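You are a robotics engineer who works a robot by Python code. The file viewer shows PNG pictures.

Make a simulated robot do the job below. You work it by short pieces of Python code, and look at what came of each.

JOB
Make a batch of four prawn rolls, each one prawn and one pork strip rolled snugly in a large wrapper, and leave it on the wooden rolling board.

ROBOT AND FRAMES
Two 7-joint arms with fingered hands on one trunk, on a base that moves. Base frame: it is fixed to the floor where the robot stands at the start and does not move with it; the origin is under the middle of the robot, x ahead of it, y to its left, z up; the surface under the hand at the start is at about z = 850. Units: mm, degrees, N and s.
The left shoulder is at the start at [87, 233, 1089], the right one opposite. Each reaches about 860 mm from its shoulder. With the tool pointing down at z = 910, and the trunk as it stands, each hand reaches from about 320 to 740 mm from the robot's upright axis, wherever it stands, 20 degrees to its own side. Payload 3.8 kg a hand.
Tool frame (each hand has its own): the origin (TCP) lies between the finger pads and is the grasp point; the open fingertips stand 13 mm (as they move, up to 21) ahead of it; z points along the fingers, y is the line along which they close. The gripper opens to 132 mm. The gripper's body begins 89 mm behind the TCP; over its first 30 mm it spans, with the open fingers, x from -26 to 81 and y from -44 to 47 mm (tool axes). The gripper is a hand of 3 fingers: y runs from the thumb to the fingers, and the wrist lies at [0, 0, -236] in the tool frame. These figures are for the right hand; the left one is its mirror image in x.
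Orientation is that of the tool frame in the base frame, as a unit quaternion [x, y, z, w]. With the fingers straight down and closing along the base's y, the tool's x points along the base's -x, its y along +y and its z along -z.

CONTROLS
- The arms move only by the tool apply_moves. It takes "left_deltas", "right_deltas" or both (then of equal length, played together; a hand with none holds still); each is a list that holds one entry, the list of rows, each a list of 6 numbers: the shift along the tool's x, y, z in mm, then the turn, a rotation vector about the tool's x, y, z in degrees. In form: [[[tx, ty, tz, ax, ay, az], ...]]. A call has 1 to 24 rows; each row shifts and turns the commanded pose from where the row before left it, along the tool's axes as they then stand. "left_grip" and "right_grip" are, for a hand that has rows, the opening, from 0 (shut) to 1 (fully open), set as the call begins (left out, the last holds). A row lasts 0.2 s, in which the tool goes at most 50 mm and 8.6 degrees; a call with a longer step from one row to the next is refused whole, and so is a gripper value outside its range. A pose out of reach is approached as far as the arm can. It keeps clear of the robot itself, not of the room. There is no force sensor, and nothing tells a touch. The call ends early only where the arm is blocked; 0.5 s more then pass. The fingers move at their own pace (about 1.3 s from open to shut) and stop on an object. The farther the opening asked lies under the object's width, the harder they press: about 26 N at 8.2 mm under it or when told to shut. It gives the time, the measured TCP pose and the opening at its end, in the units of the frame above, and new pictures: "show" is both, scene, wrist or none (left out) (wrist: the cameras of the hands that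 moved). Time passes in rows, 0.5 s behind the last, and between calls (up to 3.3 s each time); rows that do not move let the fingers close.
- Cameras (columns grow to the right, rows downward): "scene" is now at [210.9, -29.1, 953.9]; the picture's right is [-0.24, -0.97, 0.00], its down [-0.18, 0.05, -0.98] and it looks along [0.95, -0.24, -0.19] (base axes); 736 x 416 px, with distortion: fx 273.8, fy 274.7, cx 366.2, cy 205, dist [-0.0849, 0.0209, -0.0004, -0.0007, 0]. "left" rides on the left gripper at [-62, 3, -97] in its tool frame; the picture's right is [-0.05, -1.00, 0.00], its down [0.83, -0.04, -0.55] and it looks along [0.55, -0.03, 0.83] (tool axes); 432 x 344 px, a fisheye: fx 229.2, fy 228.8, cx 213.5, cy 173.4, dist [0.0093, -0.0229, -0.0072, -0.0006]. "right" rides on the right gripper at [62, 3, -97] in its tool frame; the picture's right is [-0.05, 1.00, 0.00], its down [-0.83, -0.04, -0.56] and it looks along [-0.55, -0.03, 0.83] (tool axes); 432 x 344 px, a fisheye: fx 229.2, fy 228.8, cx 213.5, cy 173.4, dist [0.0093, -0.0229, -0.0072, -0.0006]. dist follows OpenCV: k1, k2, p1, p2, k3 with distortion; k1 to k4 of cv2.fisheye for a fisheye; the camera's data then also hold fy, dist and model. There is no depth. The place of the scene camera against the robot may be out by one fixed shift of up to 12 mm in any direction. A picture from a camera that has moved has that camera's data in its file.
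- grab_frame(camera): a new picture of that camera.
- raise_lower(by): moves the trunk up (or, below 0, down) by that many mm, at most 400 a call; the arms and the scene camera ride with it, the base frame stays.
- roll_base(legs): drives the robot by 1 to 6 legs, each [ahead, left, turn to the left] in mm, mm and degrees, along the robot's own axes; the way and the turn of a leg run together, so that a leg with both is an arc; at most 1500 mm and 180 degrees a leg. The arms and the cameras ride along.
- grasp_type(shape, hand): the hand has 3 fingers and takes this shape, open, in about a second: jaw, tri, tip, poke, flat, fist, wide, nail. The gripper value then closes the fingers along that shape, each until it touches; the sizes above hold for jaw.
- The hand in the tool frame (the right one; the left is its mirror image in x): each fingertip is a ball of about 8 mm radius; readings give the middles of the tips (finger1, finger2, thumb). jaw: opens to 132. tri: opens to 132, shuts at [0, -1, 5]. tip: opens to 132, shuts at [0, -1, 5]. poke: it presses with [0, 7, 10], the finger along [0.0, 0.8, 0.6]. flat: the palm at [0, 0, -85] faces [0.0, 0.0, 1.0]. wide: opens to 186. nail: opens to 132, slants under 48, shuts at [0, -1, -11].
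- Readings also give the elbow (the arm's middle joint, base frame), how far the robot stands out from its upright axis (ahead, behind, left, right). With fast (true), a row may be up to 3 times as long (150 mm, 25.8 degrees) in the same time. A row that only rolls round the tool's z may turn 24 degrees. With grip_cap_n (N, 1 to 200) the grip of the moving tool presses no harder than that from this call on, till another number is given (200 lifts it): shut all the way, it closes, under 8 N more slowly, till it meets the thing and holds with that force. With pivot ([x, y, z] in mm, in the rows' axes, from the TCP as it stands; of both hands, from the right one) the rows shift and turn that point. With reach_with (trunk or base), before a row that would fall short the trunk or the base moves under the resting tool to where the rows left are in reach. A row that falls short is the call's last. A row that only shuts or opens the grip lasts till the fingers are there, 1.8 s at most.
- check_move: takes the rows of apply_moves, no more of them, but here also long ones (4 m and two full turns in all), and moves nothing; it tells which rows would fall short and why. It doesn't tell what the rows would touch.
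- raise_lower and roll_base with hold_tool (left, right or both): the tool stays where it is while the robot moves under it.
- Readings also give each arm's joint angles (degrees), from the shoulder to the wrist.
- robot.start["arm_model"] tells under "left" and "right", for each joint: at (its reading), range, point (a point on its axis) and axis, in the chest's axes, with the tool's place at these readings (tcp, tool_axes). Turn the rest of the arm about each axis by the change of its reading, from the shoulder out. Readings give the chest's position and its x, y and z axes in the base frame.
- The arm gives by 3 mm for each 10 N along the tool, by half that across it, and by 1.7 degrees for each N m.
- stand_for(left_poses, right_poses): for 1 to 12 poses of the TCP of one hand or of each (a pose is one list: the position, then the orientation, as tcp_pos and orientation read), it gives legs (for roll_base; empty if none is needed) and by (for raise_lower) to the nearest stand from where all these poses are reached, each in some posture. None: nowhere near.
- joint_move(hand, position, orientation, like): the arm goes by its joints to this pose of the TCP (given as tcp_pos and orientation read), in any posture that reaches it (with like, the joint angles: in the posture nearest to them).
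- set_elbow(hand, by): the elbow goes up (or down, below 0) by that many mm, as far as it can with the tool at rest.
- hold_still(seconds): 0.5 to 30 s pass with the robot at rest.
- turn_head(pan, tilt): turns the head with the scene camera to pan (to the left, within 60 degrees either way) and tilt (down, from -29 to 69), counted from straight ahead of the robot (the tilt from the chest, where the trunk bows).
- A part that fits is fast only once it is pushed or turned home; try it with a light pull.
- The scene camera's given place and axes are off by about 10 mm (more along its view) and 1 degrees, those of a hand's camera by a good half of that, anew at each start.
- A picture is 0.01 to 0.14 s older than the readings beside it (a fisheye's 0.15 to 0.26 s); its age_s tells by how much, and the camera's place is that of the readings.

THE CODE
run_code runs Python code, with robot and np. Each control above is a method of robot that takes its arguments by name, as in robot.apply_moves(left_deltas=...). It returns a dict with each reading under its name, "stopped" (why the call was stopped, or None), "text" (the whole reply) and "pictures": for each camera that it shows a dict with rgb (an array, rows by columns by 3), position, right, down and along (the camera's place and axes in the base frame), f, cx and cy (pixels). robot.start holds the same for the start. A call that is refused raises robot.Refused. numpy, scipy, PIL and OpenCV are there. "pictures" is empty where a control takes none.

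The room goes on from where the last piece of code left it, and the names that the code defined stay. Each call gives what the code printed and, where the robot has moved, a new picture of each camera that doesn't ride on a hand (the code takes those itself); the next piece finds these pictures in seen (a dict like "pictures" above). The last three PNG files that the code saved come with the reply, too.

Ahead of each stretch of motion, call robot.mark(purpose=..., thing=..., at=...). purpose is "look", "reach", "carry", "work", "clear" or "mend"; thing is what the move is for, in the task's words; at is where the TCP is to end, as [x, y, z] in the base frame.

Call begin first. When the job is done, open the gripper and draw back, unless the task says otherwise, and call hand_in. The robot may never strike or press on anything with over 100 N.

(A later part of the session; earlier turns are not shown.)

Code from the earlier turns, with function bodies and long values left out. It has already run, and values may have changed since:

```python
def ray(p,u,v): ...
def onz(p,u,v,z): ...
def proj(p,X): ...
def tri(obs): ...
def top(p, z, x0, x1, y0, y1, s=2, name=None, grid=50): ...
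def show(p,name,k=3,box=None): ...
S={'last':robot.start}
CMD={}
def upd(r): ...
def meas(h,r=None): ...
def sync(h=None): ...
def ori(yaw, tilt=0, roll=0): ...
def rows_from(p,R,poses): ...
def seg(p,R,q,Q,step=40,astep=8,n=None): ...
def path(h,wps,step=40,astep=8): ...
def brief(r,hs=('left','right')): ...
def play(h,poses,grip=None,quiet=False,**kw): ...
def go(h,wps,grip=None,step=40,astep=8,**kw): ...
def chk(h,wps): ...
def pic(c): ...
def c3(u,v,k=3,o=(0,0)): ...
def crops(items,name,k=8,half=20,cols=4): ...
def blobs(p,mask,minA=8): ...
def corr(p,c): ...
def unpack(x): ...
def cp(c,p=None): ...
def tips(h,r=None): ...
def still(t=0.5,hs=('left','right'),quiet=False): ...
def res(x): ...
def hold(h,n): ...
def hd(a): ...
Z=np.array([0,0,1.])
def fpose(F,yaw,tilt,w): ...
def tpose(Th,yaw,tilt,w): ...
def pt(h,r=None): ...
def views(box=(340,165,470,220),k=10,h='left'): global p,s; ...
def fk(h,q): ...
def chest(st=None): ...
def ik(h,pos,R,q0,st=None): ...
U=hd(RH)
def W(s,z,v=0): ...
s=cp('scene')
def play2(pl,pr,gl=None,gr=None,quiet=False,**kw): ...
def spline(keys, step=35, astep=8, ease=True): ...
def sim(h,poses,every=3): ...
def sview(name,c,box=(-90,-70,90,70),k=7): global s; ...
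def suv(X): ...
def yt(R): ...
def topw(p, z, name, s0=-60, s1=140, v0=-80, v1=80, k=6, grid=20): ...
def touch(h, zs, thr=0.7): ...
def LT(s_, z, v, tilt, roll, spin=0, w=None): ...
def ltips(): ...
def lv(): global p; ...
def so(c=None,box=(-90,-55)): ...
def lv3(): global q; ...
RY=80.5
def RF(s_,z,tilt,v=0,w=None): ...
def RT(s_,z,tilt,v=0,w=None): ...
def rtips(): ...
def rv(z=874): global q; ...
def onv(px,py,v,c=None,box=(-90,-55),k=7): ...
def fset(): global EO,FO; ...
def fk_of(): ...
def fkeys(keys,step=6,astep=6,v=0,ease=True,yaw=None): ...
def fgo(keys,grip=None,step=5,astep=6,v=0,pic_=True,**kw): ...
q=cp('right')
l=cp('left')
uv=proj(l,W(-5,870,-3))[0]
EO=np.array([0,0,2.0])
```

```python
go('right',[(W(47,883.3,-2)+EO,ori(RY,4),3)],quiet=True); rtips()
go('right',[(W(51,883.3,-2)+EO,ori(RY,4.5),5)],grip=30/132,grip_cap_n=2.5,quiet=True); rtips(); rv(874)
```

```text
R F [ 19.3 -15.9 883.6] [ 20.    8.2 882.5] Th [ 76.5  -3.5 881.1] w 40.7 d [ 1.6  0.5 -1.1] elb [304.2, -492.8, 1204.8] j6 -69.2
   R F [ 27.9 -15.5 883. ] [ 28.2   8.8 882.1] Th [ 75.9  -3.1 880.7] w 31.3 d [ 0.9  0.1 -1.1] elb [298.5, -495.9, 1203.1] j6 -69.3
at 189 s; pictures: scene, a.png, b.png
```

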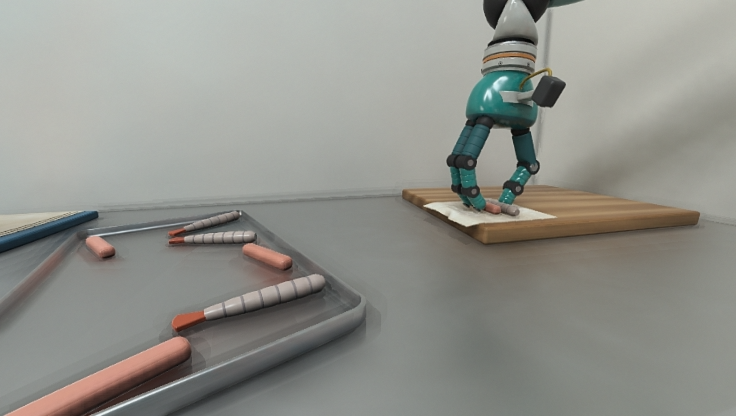

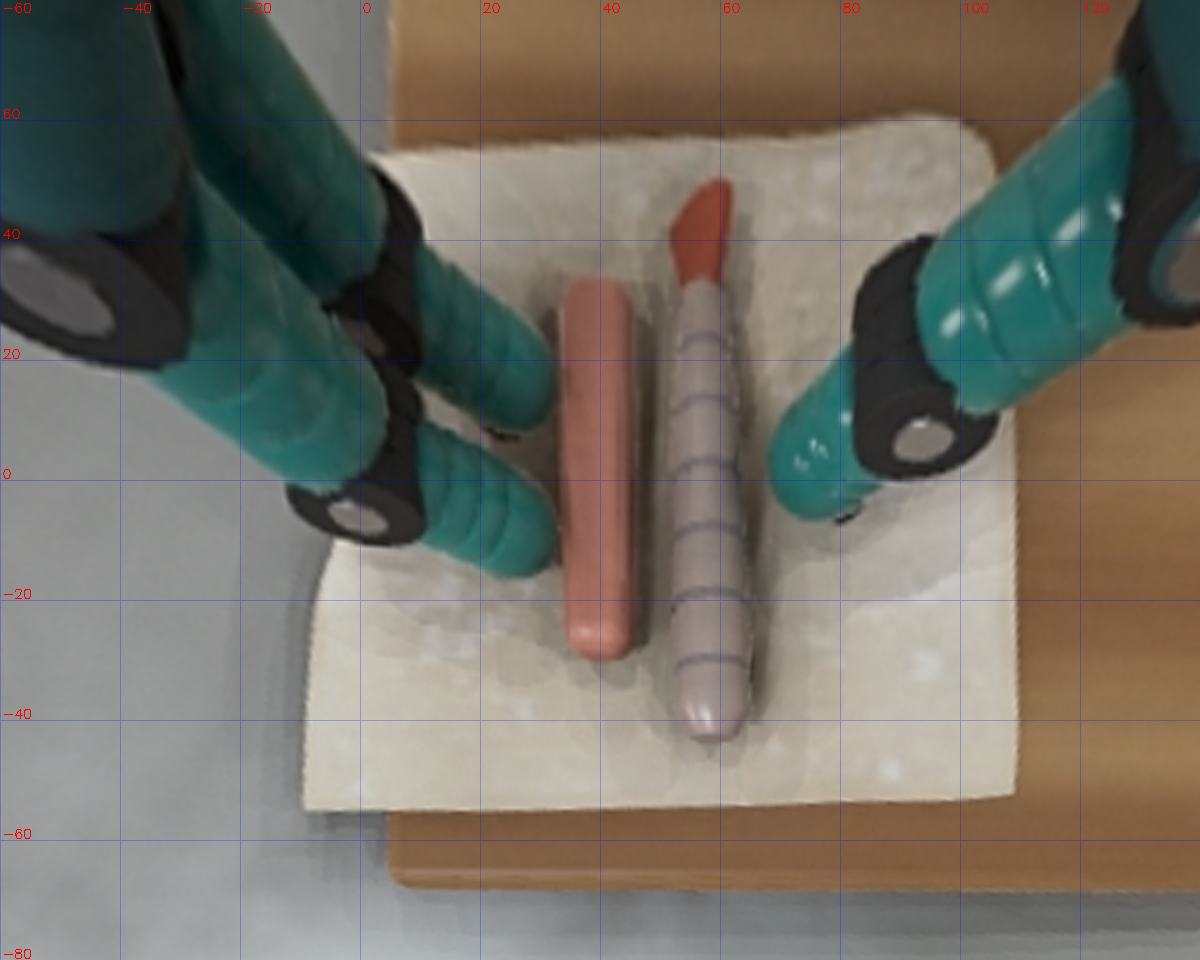

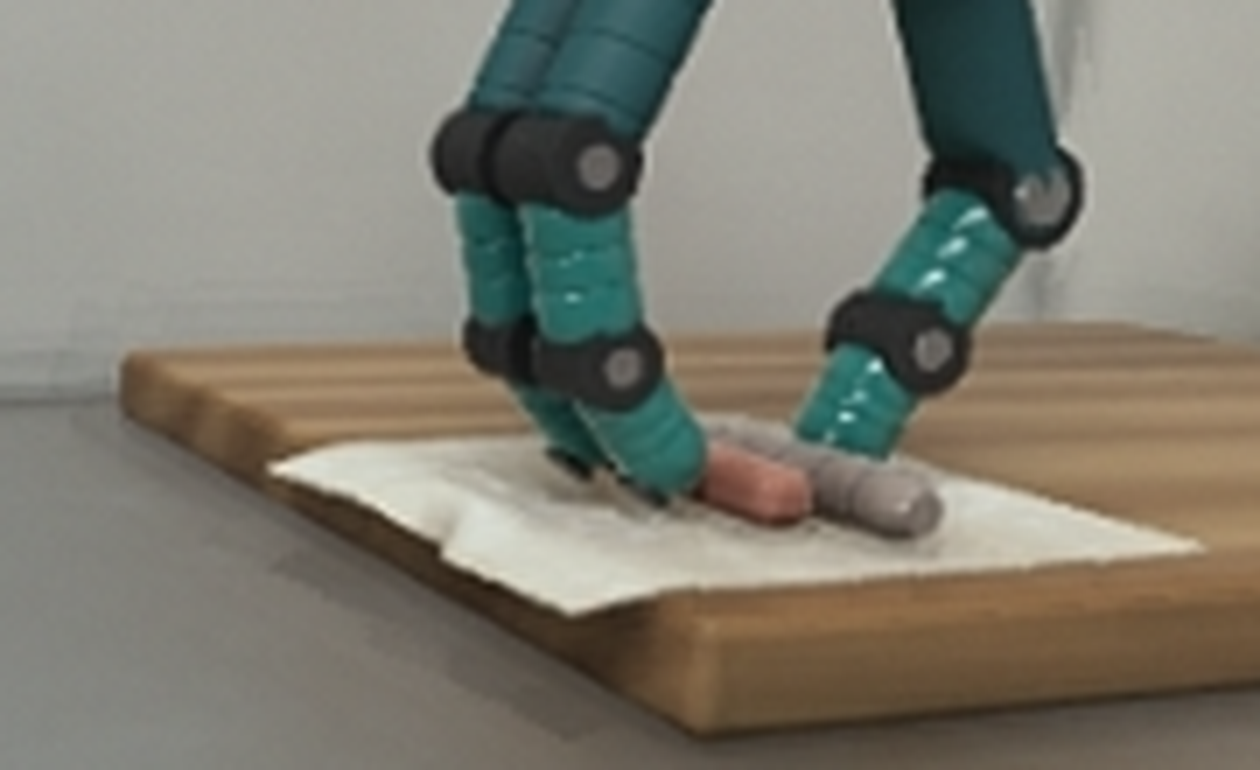

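```python
go('right',[(W(52.5,883.5,-2)+EO,ori(RY,4.5),5)],grip=21/132,quiet=True); rtips(); rv(874)
```

```text
R F [ 31.7 -13.6 882.3] [ 33.1  11.  883.1] Th [ 74.3  -2.3 879.8] w 26.0 d [-0.5 -0.7 -0.4] elb [302.6, -496.2, 1205.4] j6 -69.4
at 190 s; pictures: scene, a.png, b.png
```

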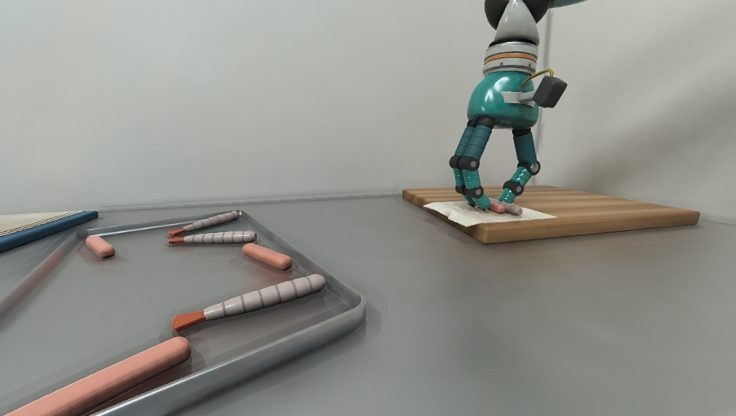

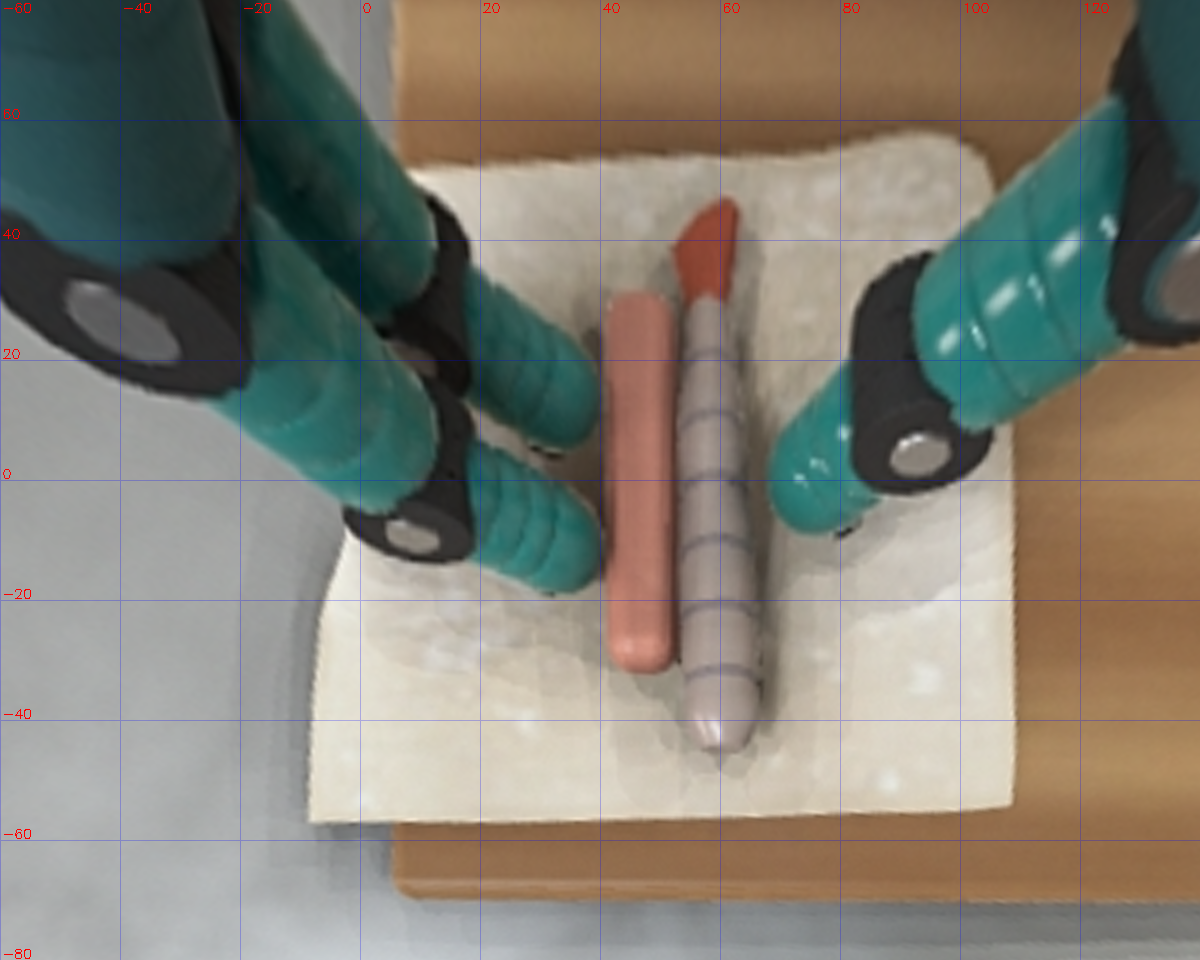

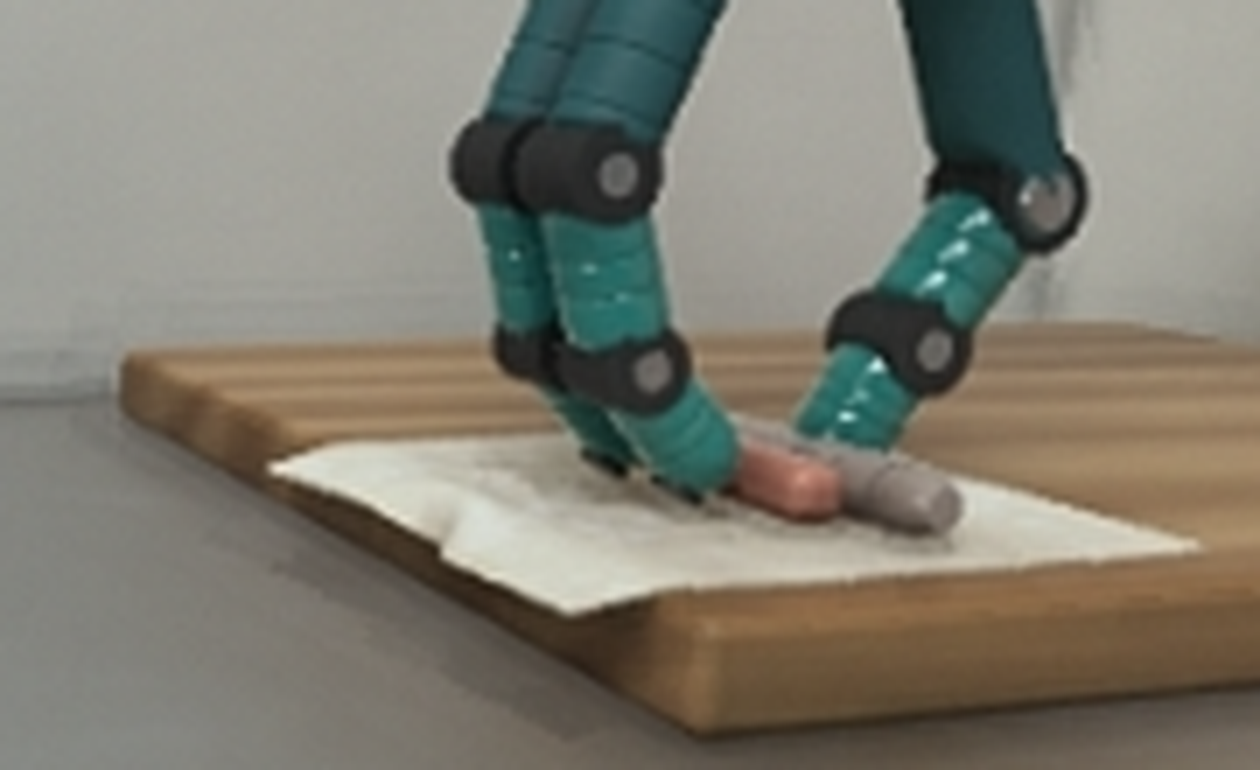

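```python
robot.mark(purpose='reach',thing="wrapper's overhanging edge",at=list(map(float,W(0,885))))
p,R=CMD['right']
go('right',[(p+Z*3-U*0.5,R,3),(p+Z*18,R,15)],grip=29/132,grip_cap_n=200,quiet=True); rtips()
FO=np.array([0,29.3,5.]); EO=np.array([0,0,1.5]); k0=fk_of(); print(k0)
play('right',fkeys([k0,(0,897,-8),(-20,888,-22),(-27,874,-32),(-26,864,-35)],step=14,astep=7,v=-2),grip=42/132,quiet=True)
rtips(); rv(); print(S['last']['right_fingertips'])
```

```text
R F [ 28.4 -14.3 899.2] [ 28.9   9.7 897.6] Th [ 74.5  -1.7 895.1] w 28.8 d [-0.2 -1.6  2.4] elb [293.5, -496.9, 1204.8] j6 -71.5
[np.float64(22.898026642980106), np.float64(899.3142648361602), np.float64(4.5)]
   R F [-25.5 -14.4 862.9] [-25.6   9.2 863.1] Th [ 23.1  -2.  897. ] w 41.6 d [0.7 0.5 3.1] elb [418.5, -339.0, 1230.9] j6 -89.4
[[11.6, 29.2, 4.7], [-12.0, 29.0, 4.5], [-0.4, -30.3, 4.3]]
at 193 s; pictures: scene, a.png, b.png
```

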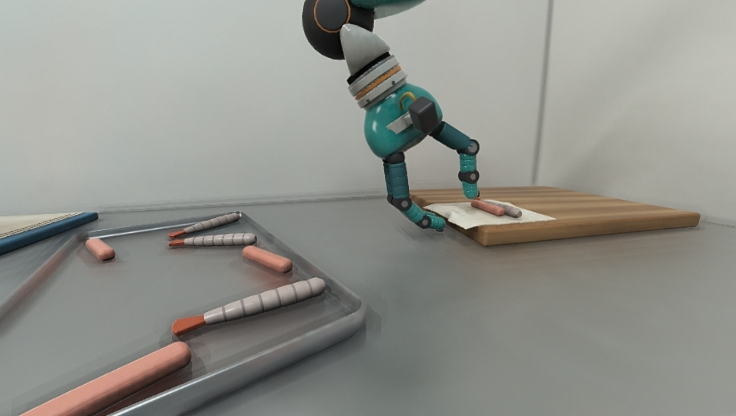

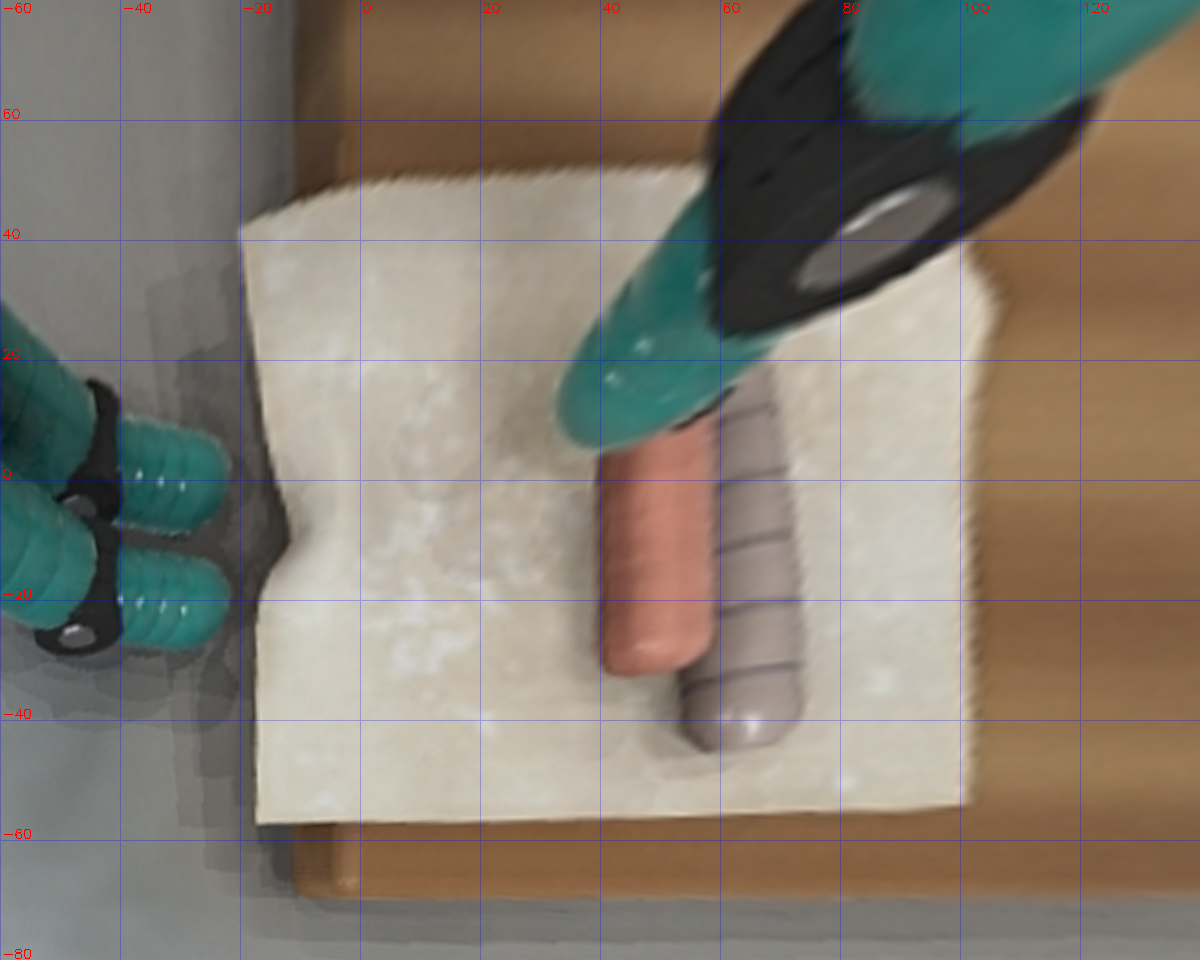

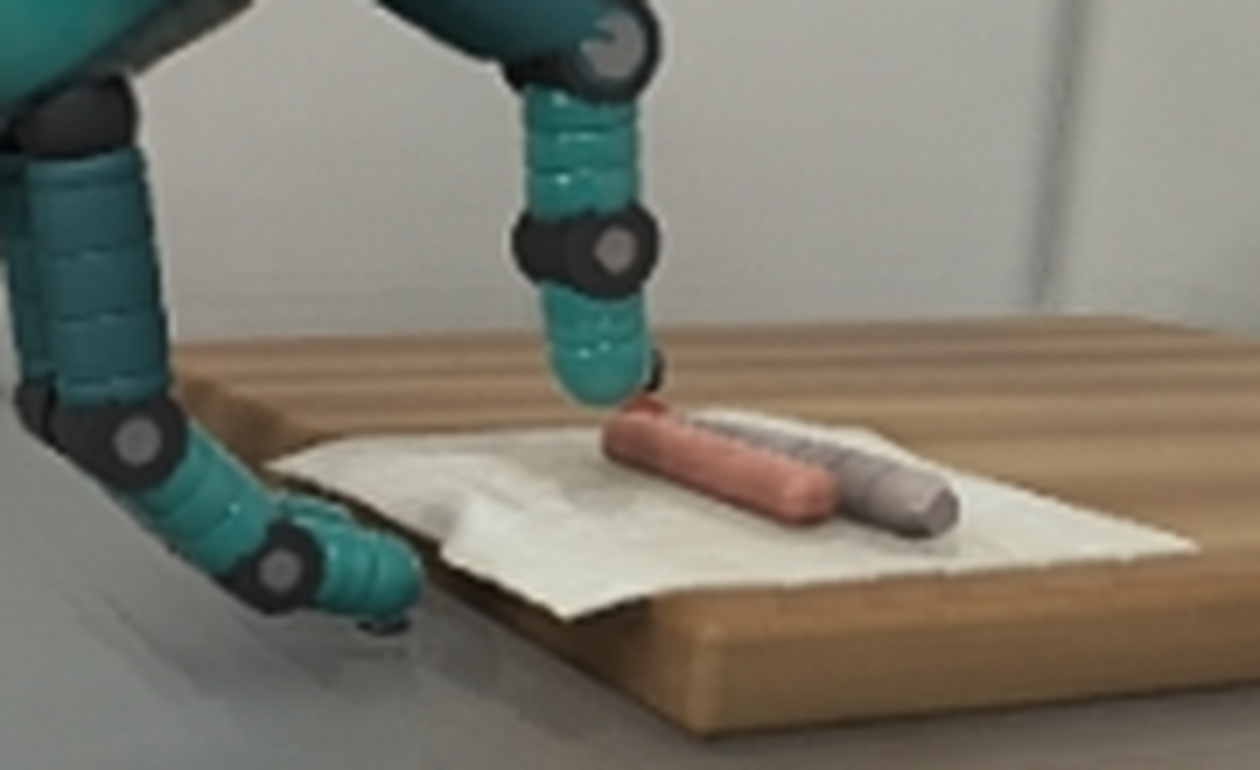

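```python
for nm,px,py,v in [('edge',445,557,-14),('edge far',385,518,10),('corner',566,617,-55),('tip',385,575,-14.4),('nail',388,634,-14.4)]: print(nm,onv(px,py,v))
fset(); print(FO,EO)
robot.mark(purpose='work',thing='wrapper: fold the flap over the pork and prawn',at=list(map(float,W(55,895))))
fgo([(-22,860.3,-35),(-10,860.5,-35)],step=4,v=-2,pic_=False); sview('c.png',W(30,890),(-90,-55,90,55))
fgo([(-8.5,869,-35),(-4,878,-35),(3,881.5,-35),(8,882,-35)],step=3.5,v=-2)
```

```text
edge [-13.4 -14.  865.1]
edge far [-12.9  10.  866. ]
corner [-15.1 -55.  866.9]
tip [-24.6 -14.4 862.8]
nail [-23.4 -14.4 852.4]
[ 0.  29.1  4.6] [0.9 0.4 3. ]
   R F [-10.9 -13.5 860.2] [-11.   10.1 860.4] Th [ 37.8  -1.  894.2] w 41.6 d [ 0.4 -0.4  3.3] elb [414.6, -351.9, 1226.9] j6 -89.0
   R F [  8.2 -13.6 883.9] [  7.7  10.  883.5] Th [ 56.9  -1.1 917.9] w 41.8 d [0.7 0.7 1.1] elb [398.3, -368.7, 1240.1] j6 -91.1
at 198 s; pictures: scene, c.png, a.png, b.png
```

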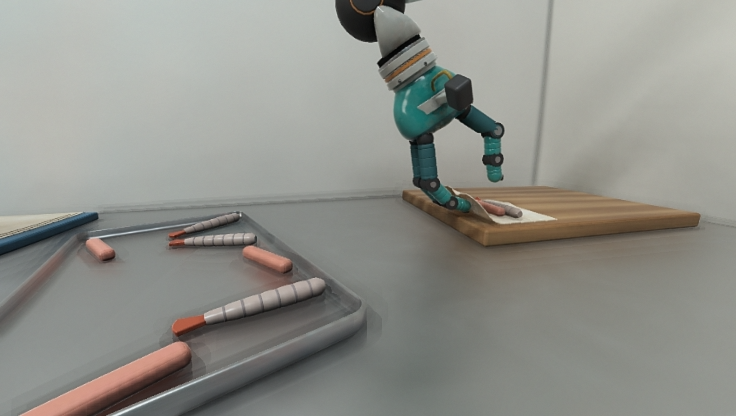

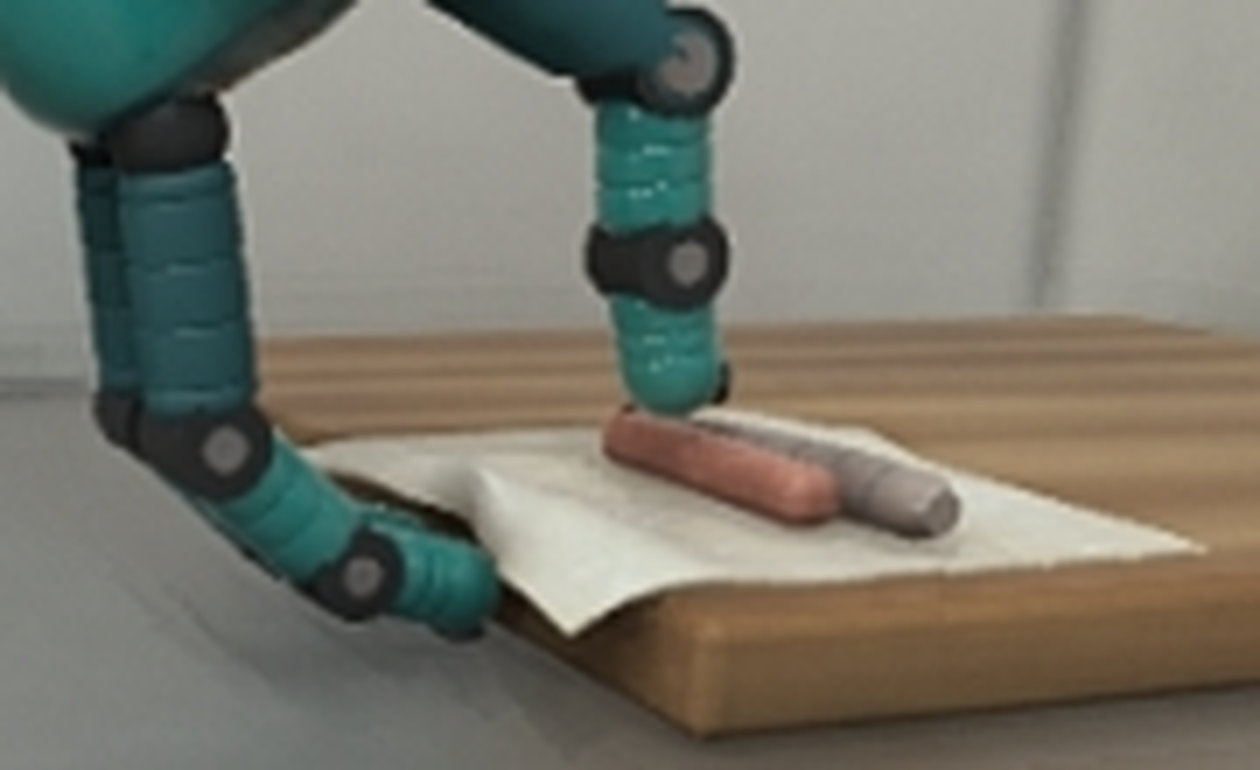

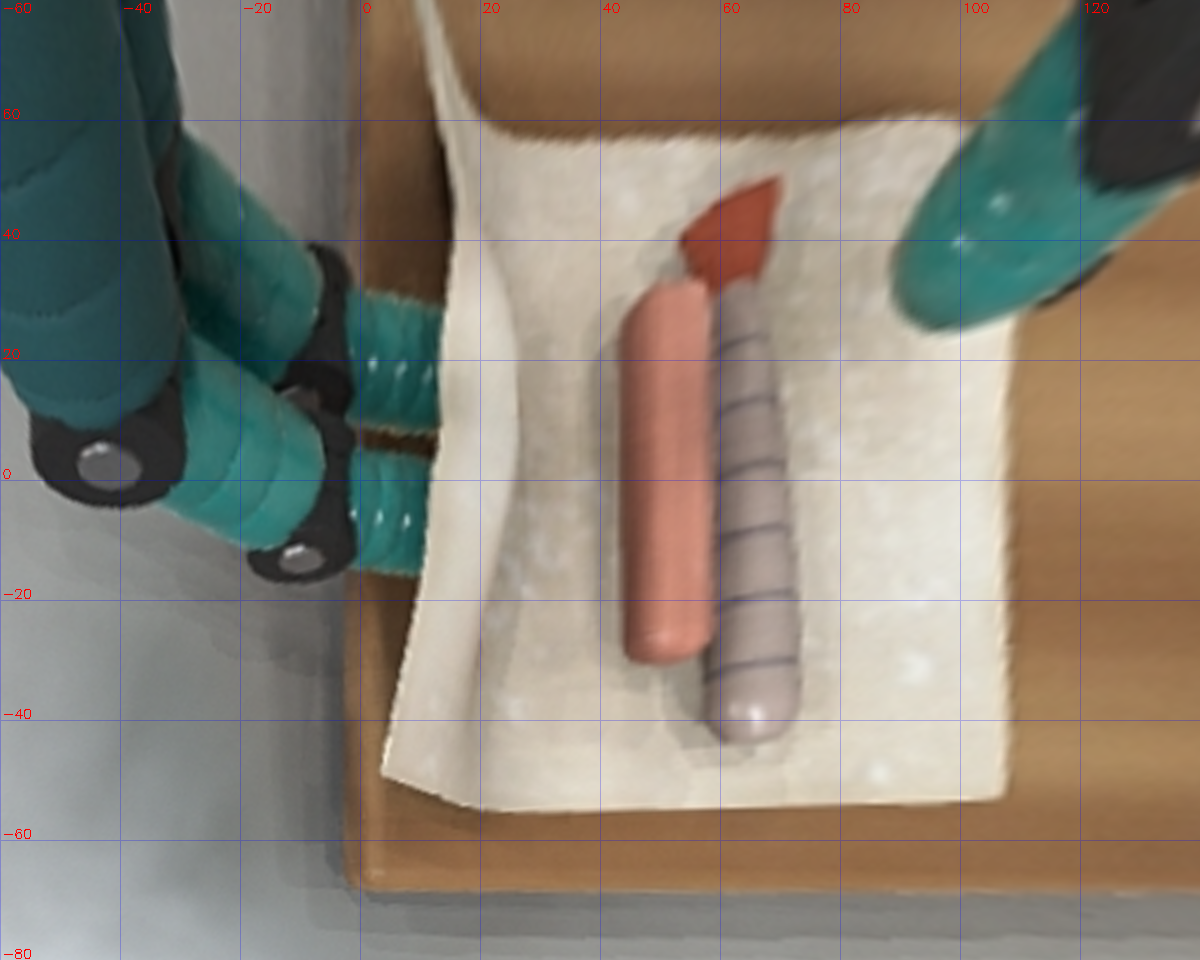

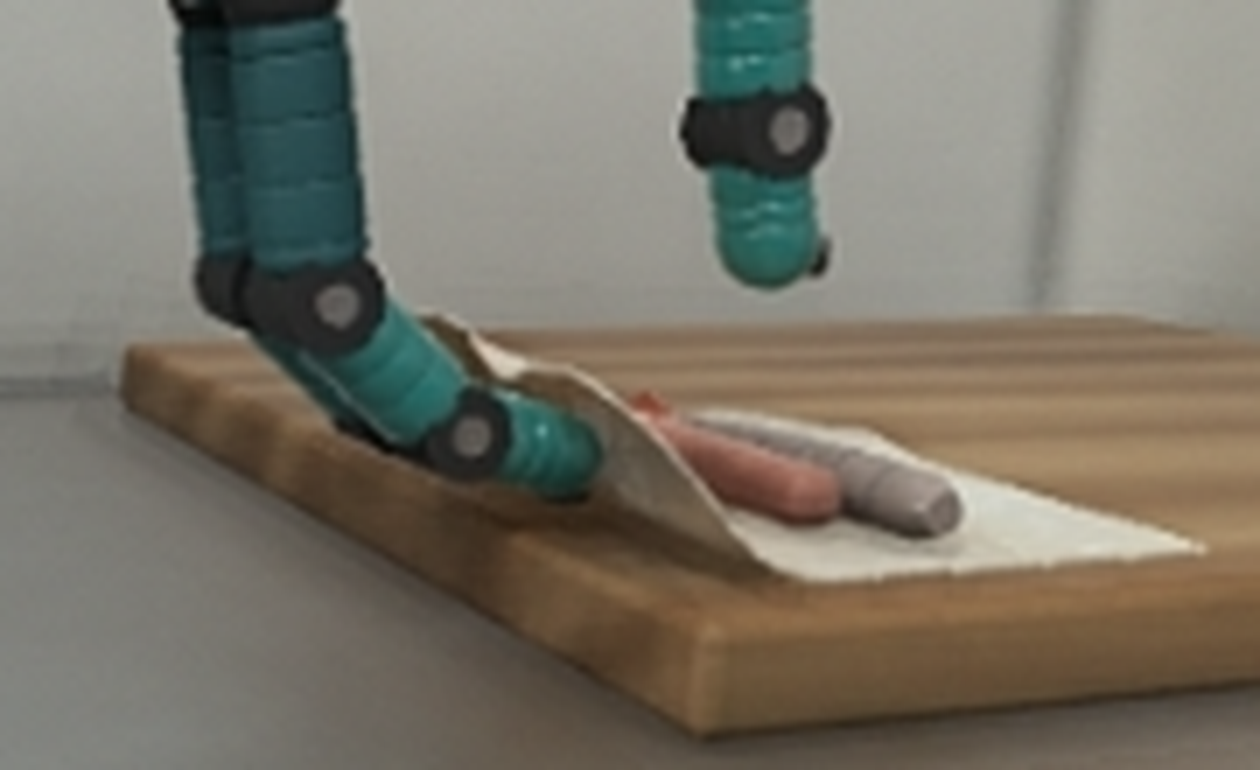

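```python
fset(); print(FO,EO)
fgo([(13,881.5,-35),(19,881.5,-35)],step=3,v=-2)
```

```text
[ 0.  29.4  4.8] [0.9 0.5 1. ]
   R F [ 18.3 -11.5 880.6] [ 17.8  12.1 880.2] Th [ 66.9   1.  914.6] w 41.8 d [-1.6  0.1  2.2] elb [395.3, -379.3, 1240.1] j6 -90.7
at 199 s; pictures: scene, a.png, b.png
```

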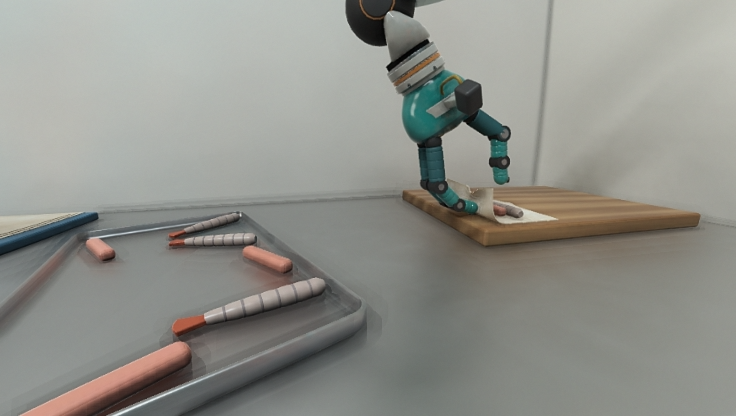

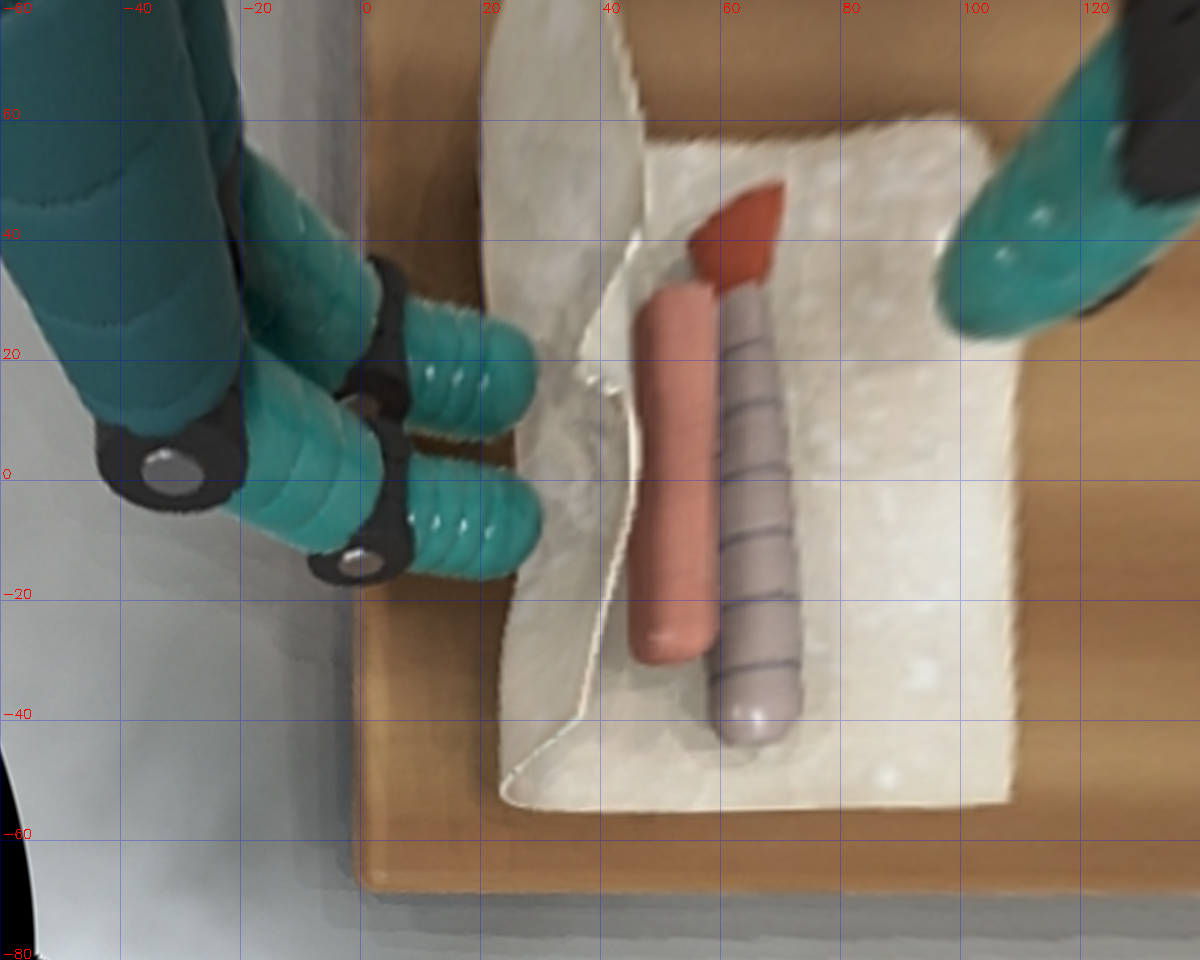

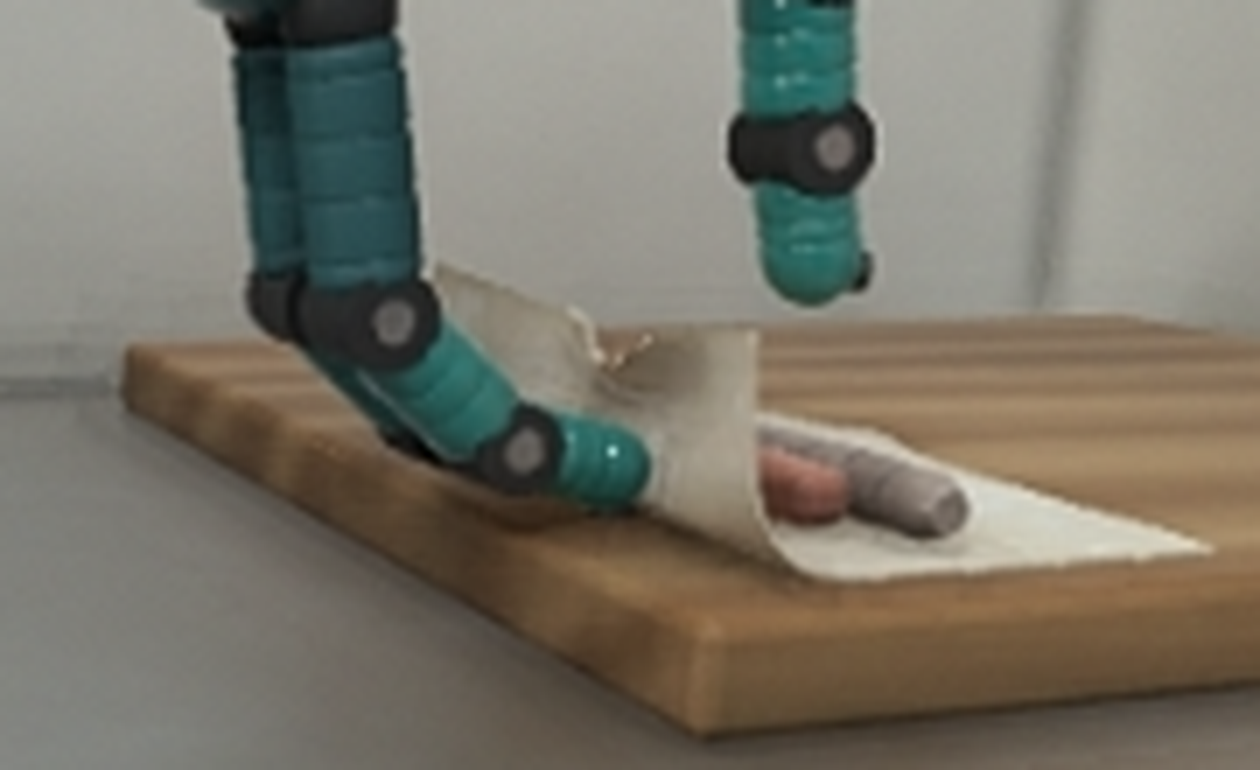

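```python
fset(); print(FO,EO); EO=np.array([-0.5,0.2,2.0])
def FP(s_,z,tilt,v): R=ori(RY,tilt); return (W(s_,z,v)+EO-R.apply(FO),R)
go('right',[FP(22,882,-35,6),FP(26,882.5,-35,11),FP(30,885,-35,11),FP(34,888.5,-34,11)],step=3,quiet=True); rtips(); rv(880)
```

```text
[ 0.  29.4  4.8] [-1.3 -0.1  2.1]
   R F [ 34.3  -1.7 887. ] [ 34.9  21.3 886.9] Th [ 83.4  10.7 920.4] w 41.8 d [0.4 0.2 3.8] elb [387.4, -384.9, 1239.6] j6 -90.2
at 202 s; pictures: scene, a.png, b.png
```

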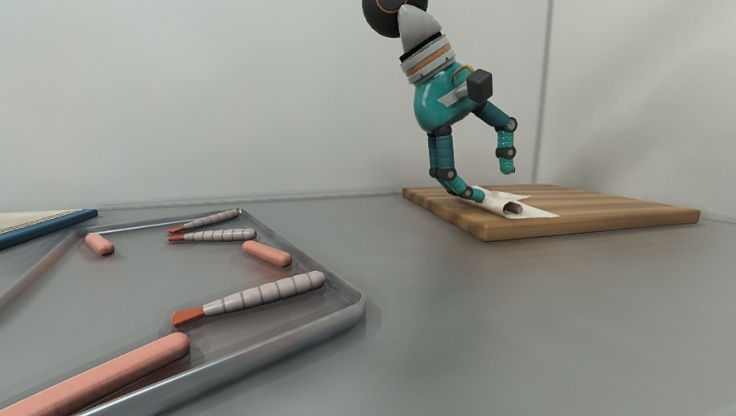

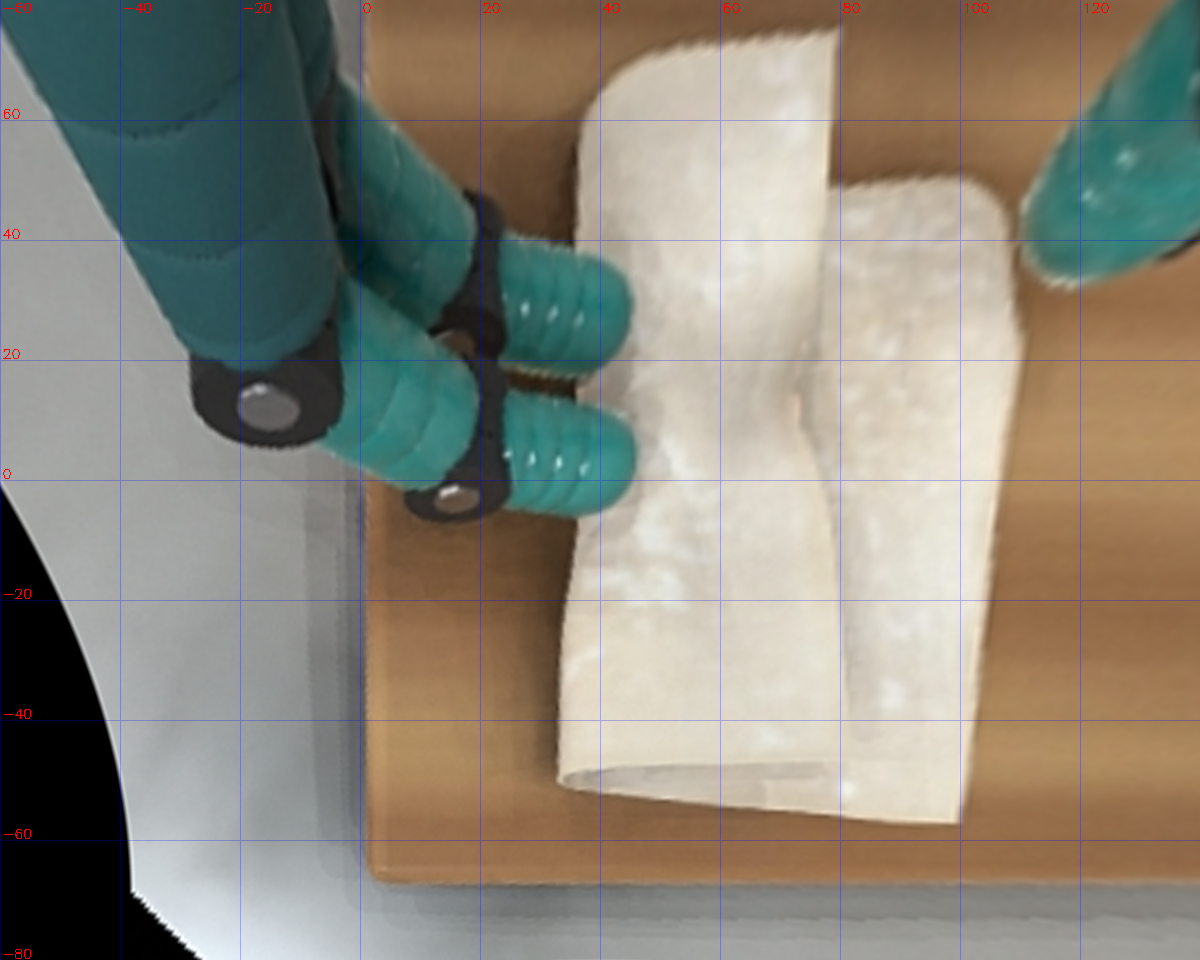

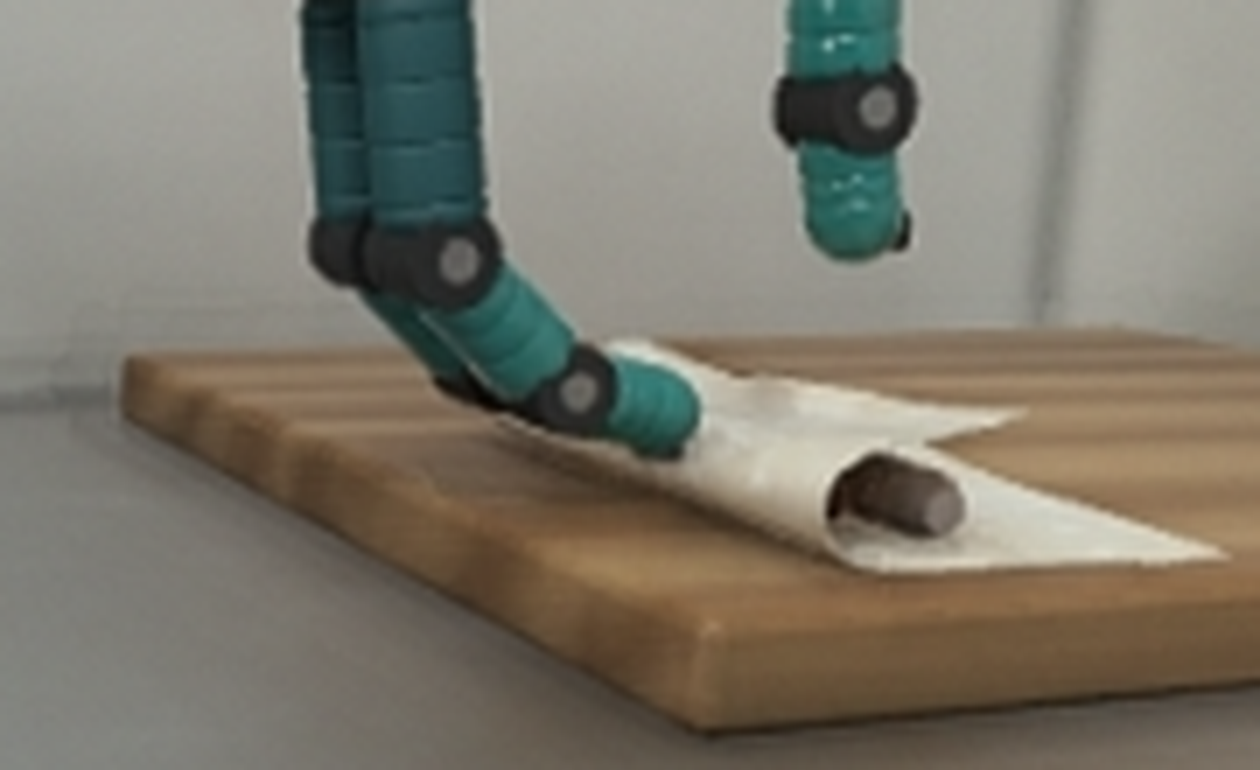

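```python
def tv(px,py,sv,vv,z,c=None,box=(-90,-55),k=7):
    # triangulate a scene-zoom pixel with a point read off the hand camera's top view made at height z
    o=so(c,box); d1=ray(s,o[0]+(px+0.5)/k-0.5,o[1]+(py+0.5)/k-0.5); P1=np.array(s['position'],float)
    P2=np.array(q['position'],float); d2=W(sv,z,vv)-P2; d2/=np.linalg.norm(d2)
    t=np.linalg.lstsq(np.stack([d1,-d2],1),P2-P1,rcond=None)[0]; a=P1+t[0]*d1; b=P2+t[1]*d2
    return suv((a+b)/2),np.linalg.norm(a-b).round(1)
print('corner',tv(1028,410,82,-47,880)); print('far corner',tv(640,340,80,75,880)); print('crimp',tv(765,378,73,13,880)); print('tail near',tv(1228,556,100,-57,880))
print('prawn',onv(940,512,-41),'apex',onv(828,510,-50),'top',onv(880,455,-50),'cam',suv(np.array(q['position'])))
topw(q,896,'a.png',0,120,-70,70,8,10)
```

```text
corner (array([ 71.3, -48.2, 893.5]), np.float64(1.1))
far corner (array([ 73.1,  64.5, 888.9]), np.float64(1.0))
crimp (array([ 64.4,   7.3, 890.1]), np.float64(4.0))
tail near (array([108.5, -56.3, 869.5]), np.float64(1.8))
prawn [ 62.1 -41.  875.4] apex [ 32.8 -50.  879.2] top [ 41.4 -50.  887.5] cam [ -0.1 -59.  989.9]
at 202 s; pictures: a.png
```

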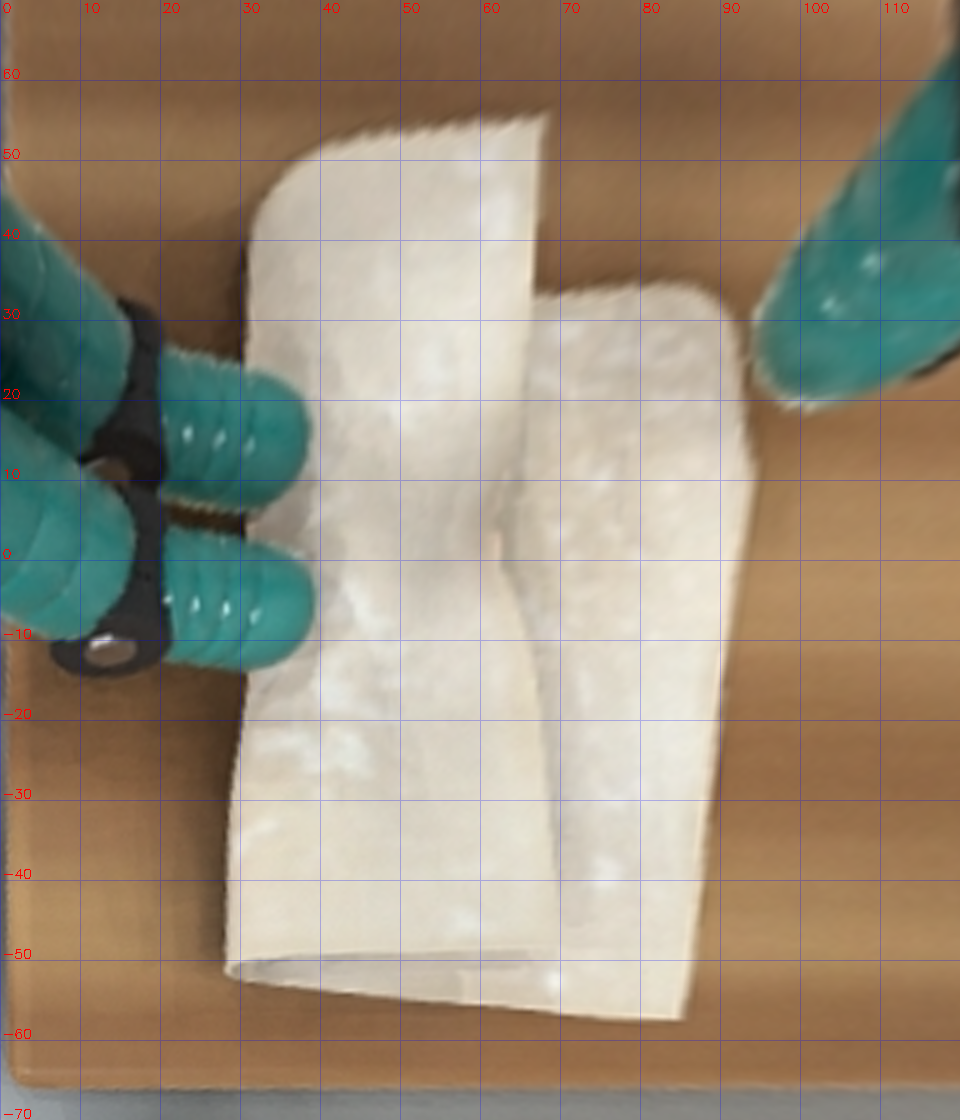

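```python
fset(); print(FO,EO); EO=np.array([0,0.2,2.8])
FO=np.array([0,21.3,4.9])
play('right',[FP(36,888.5,-33,10.5),FP(37,889,-30,9)]+[FP(38,889.5,-26,7),FP(39,890,-22,5)],grip=26/132,quiet=True); rtips()
FO=np.array([0,13.3,4.9])
play('right',[FP(40,890.3,-21,4.5),FP(41,890.5,-18,4)]+[FP(42,890.5,-13,3),FP(43,890.5,-8,3)],grip=10/132,quiet=True); rtips(); rv(885)
```

```text
[ 0.  28.9  4.9] [0.6 0.1 3.7]
   R F [ 39.9  -7.  892. ] [ 39.8  17.3 892.2] Th [ 77.2   4.9 908. ] w 25.2 d [0.1 0.2 1. ] elb [354.2, -428.2, 1234.0] j6 -84.2
   R F [ 45.3  -9.5 893.9] [ 45.8  14.7 892.9] Th [ 61.    2.7 897.1] w 9.1 d [-0.3 -0.9  2.6] elb [326.7, -467.2, 1222.6] j6 -76.6
at 205 s; pictures: scene, a.png, b.png
```

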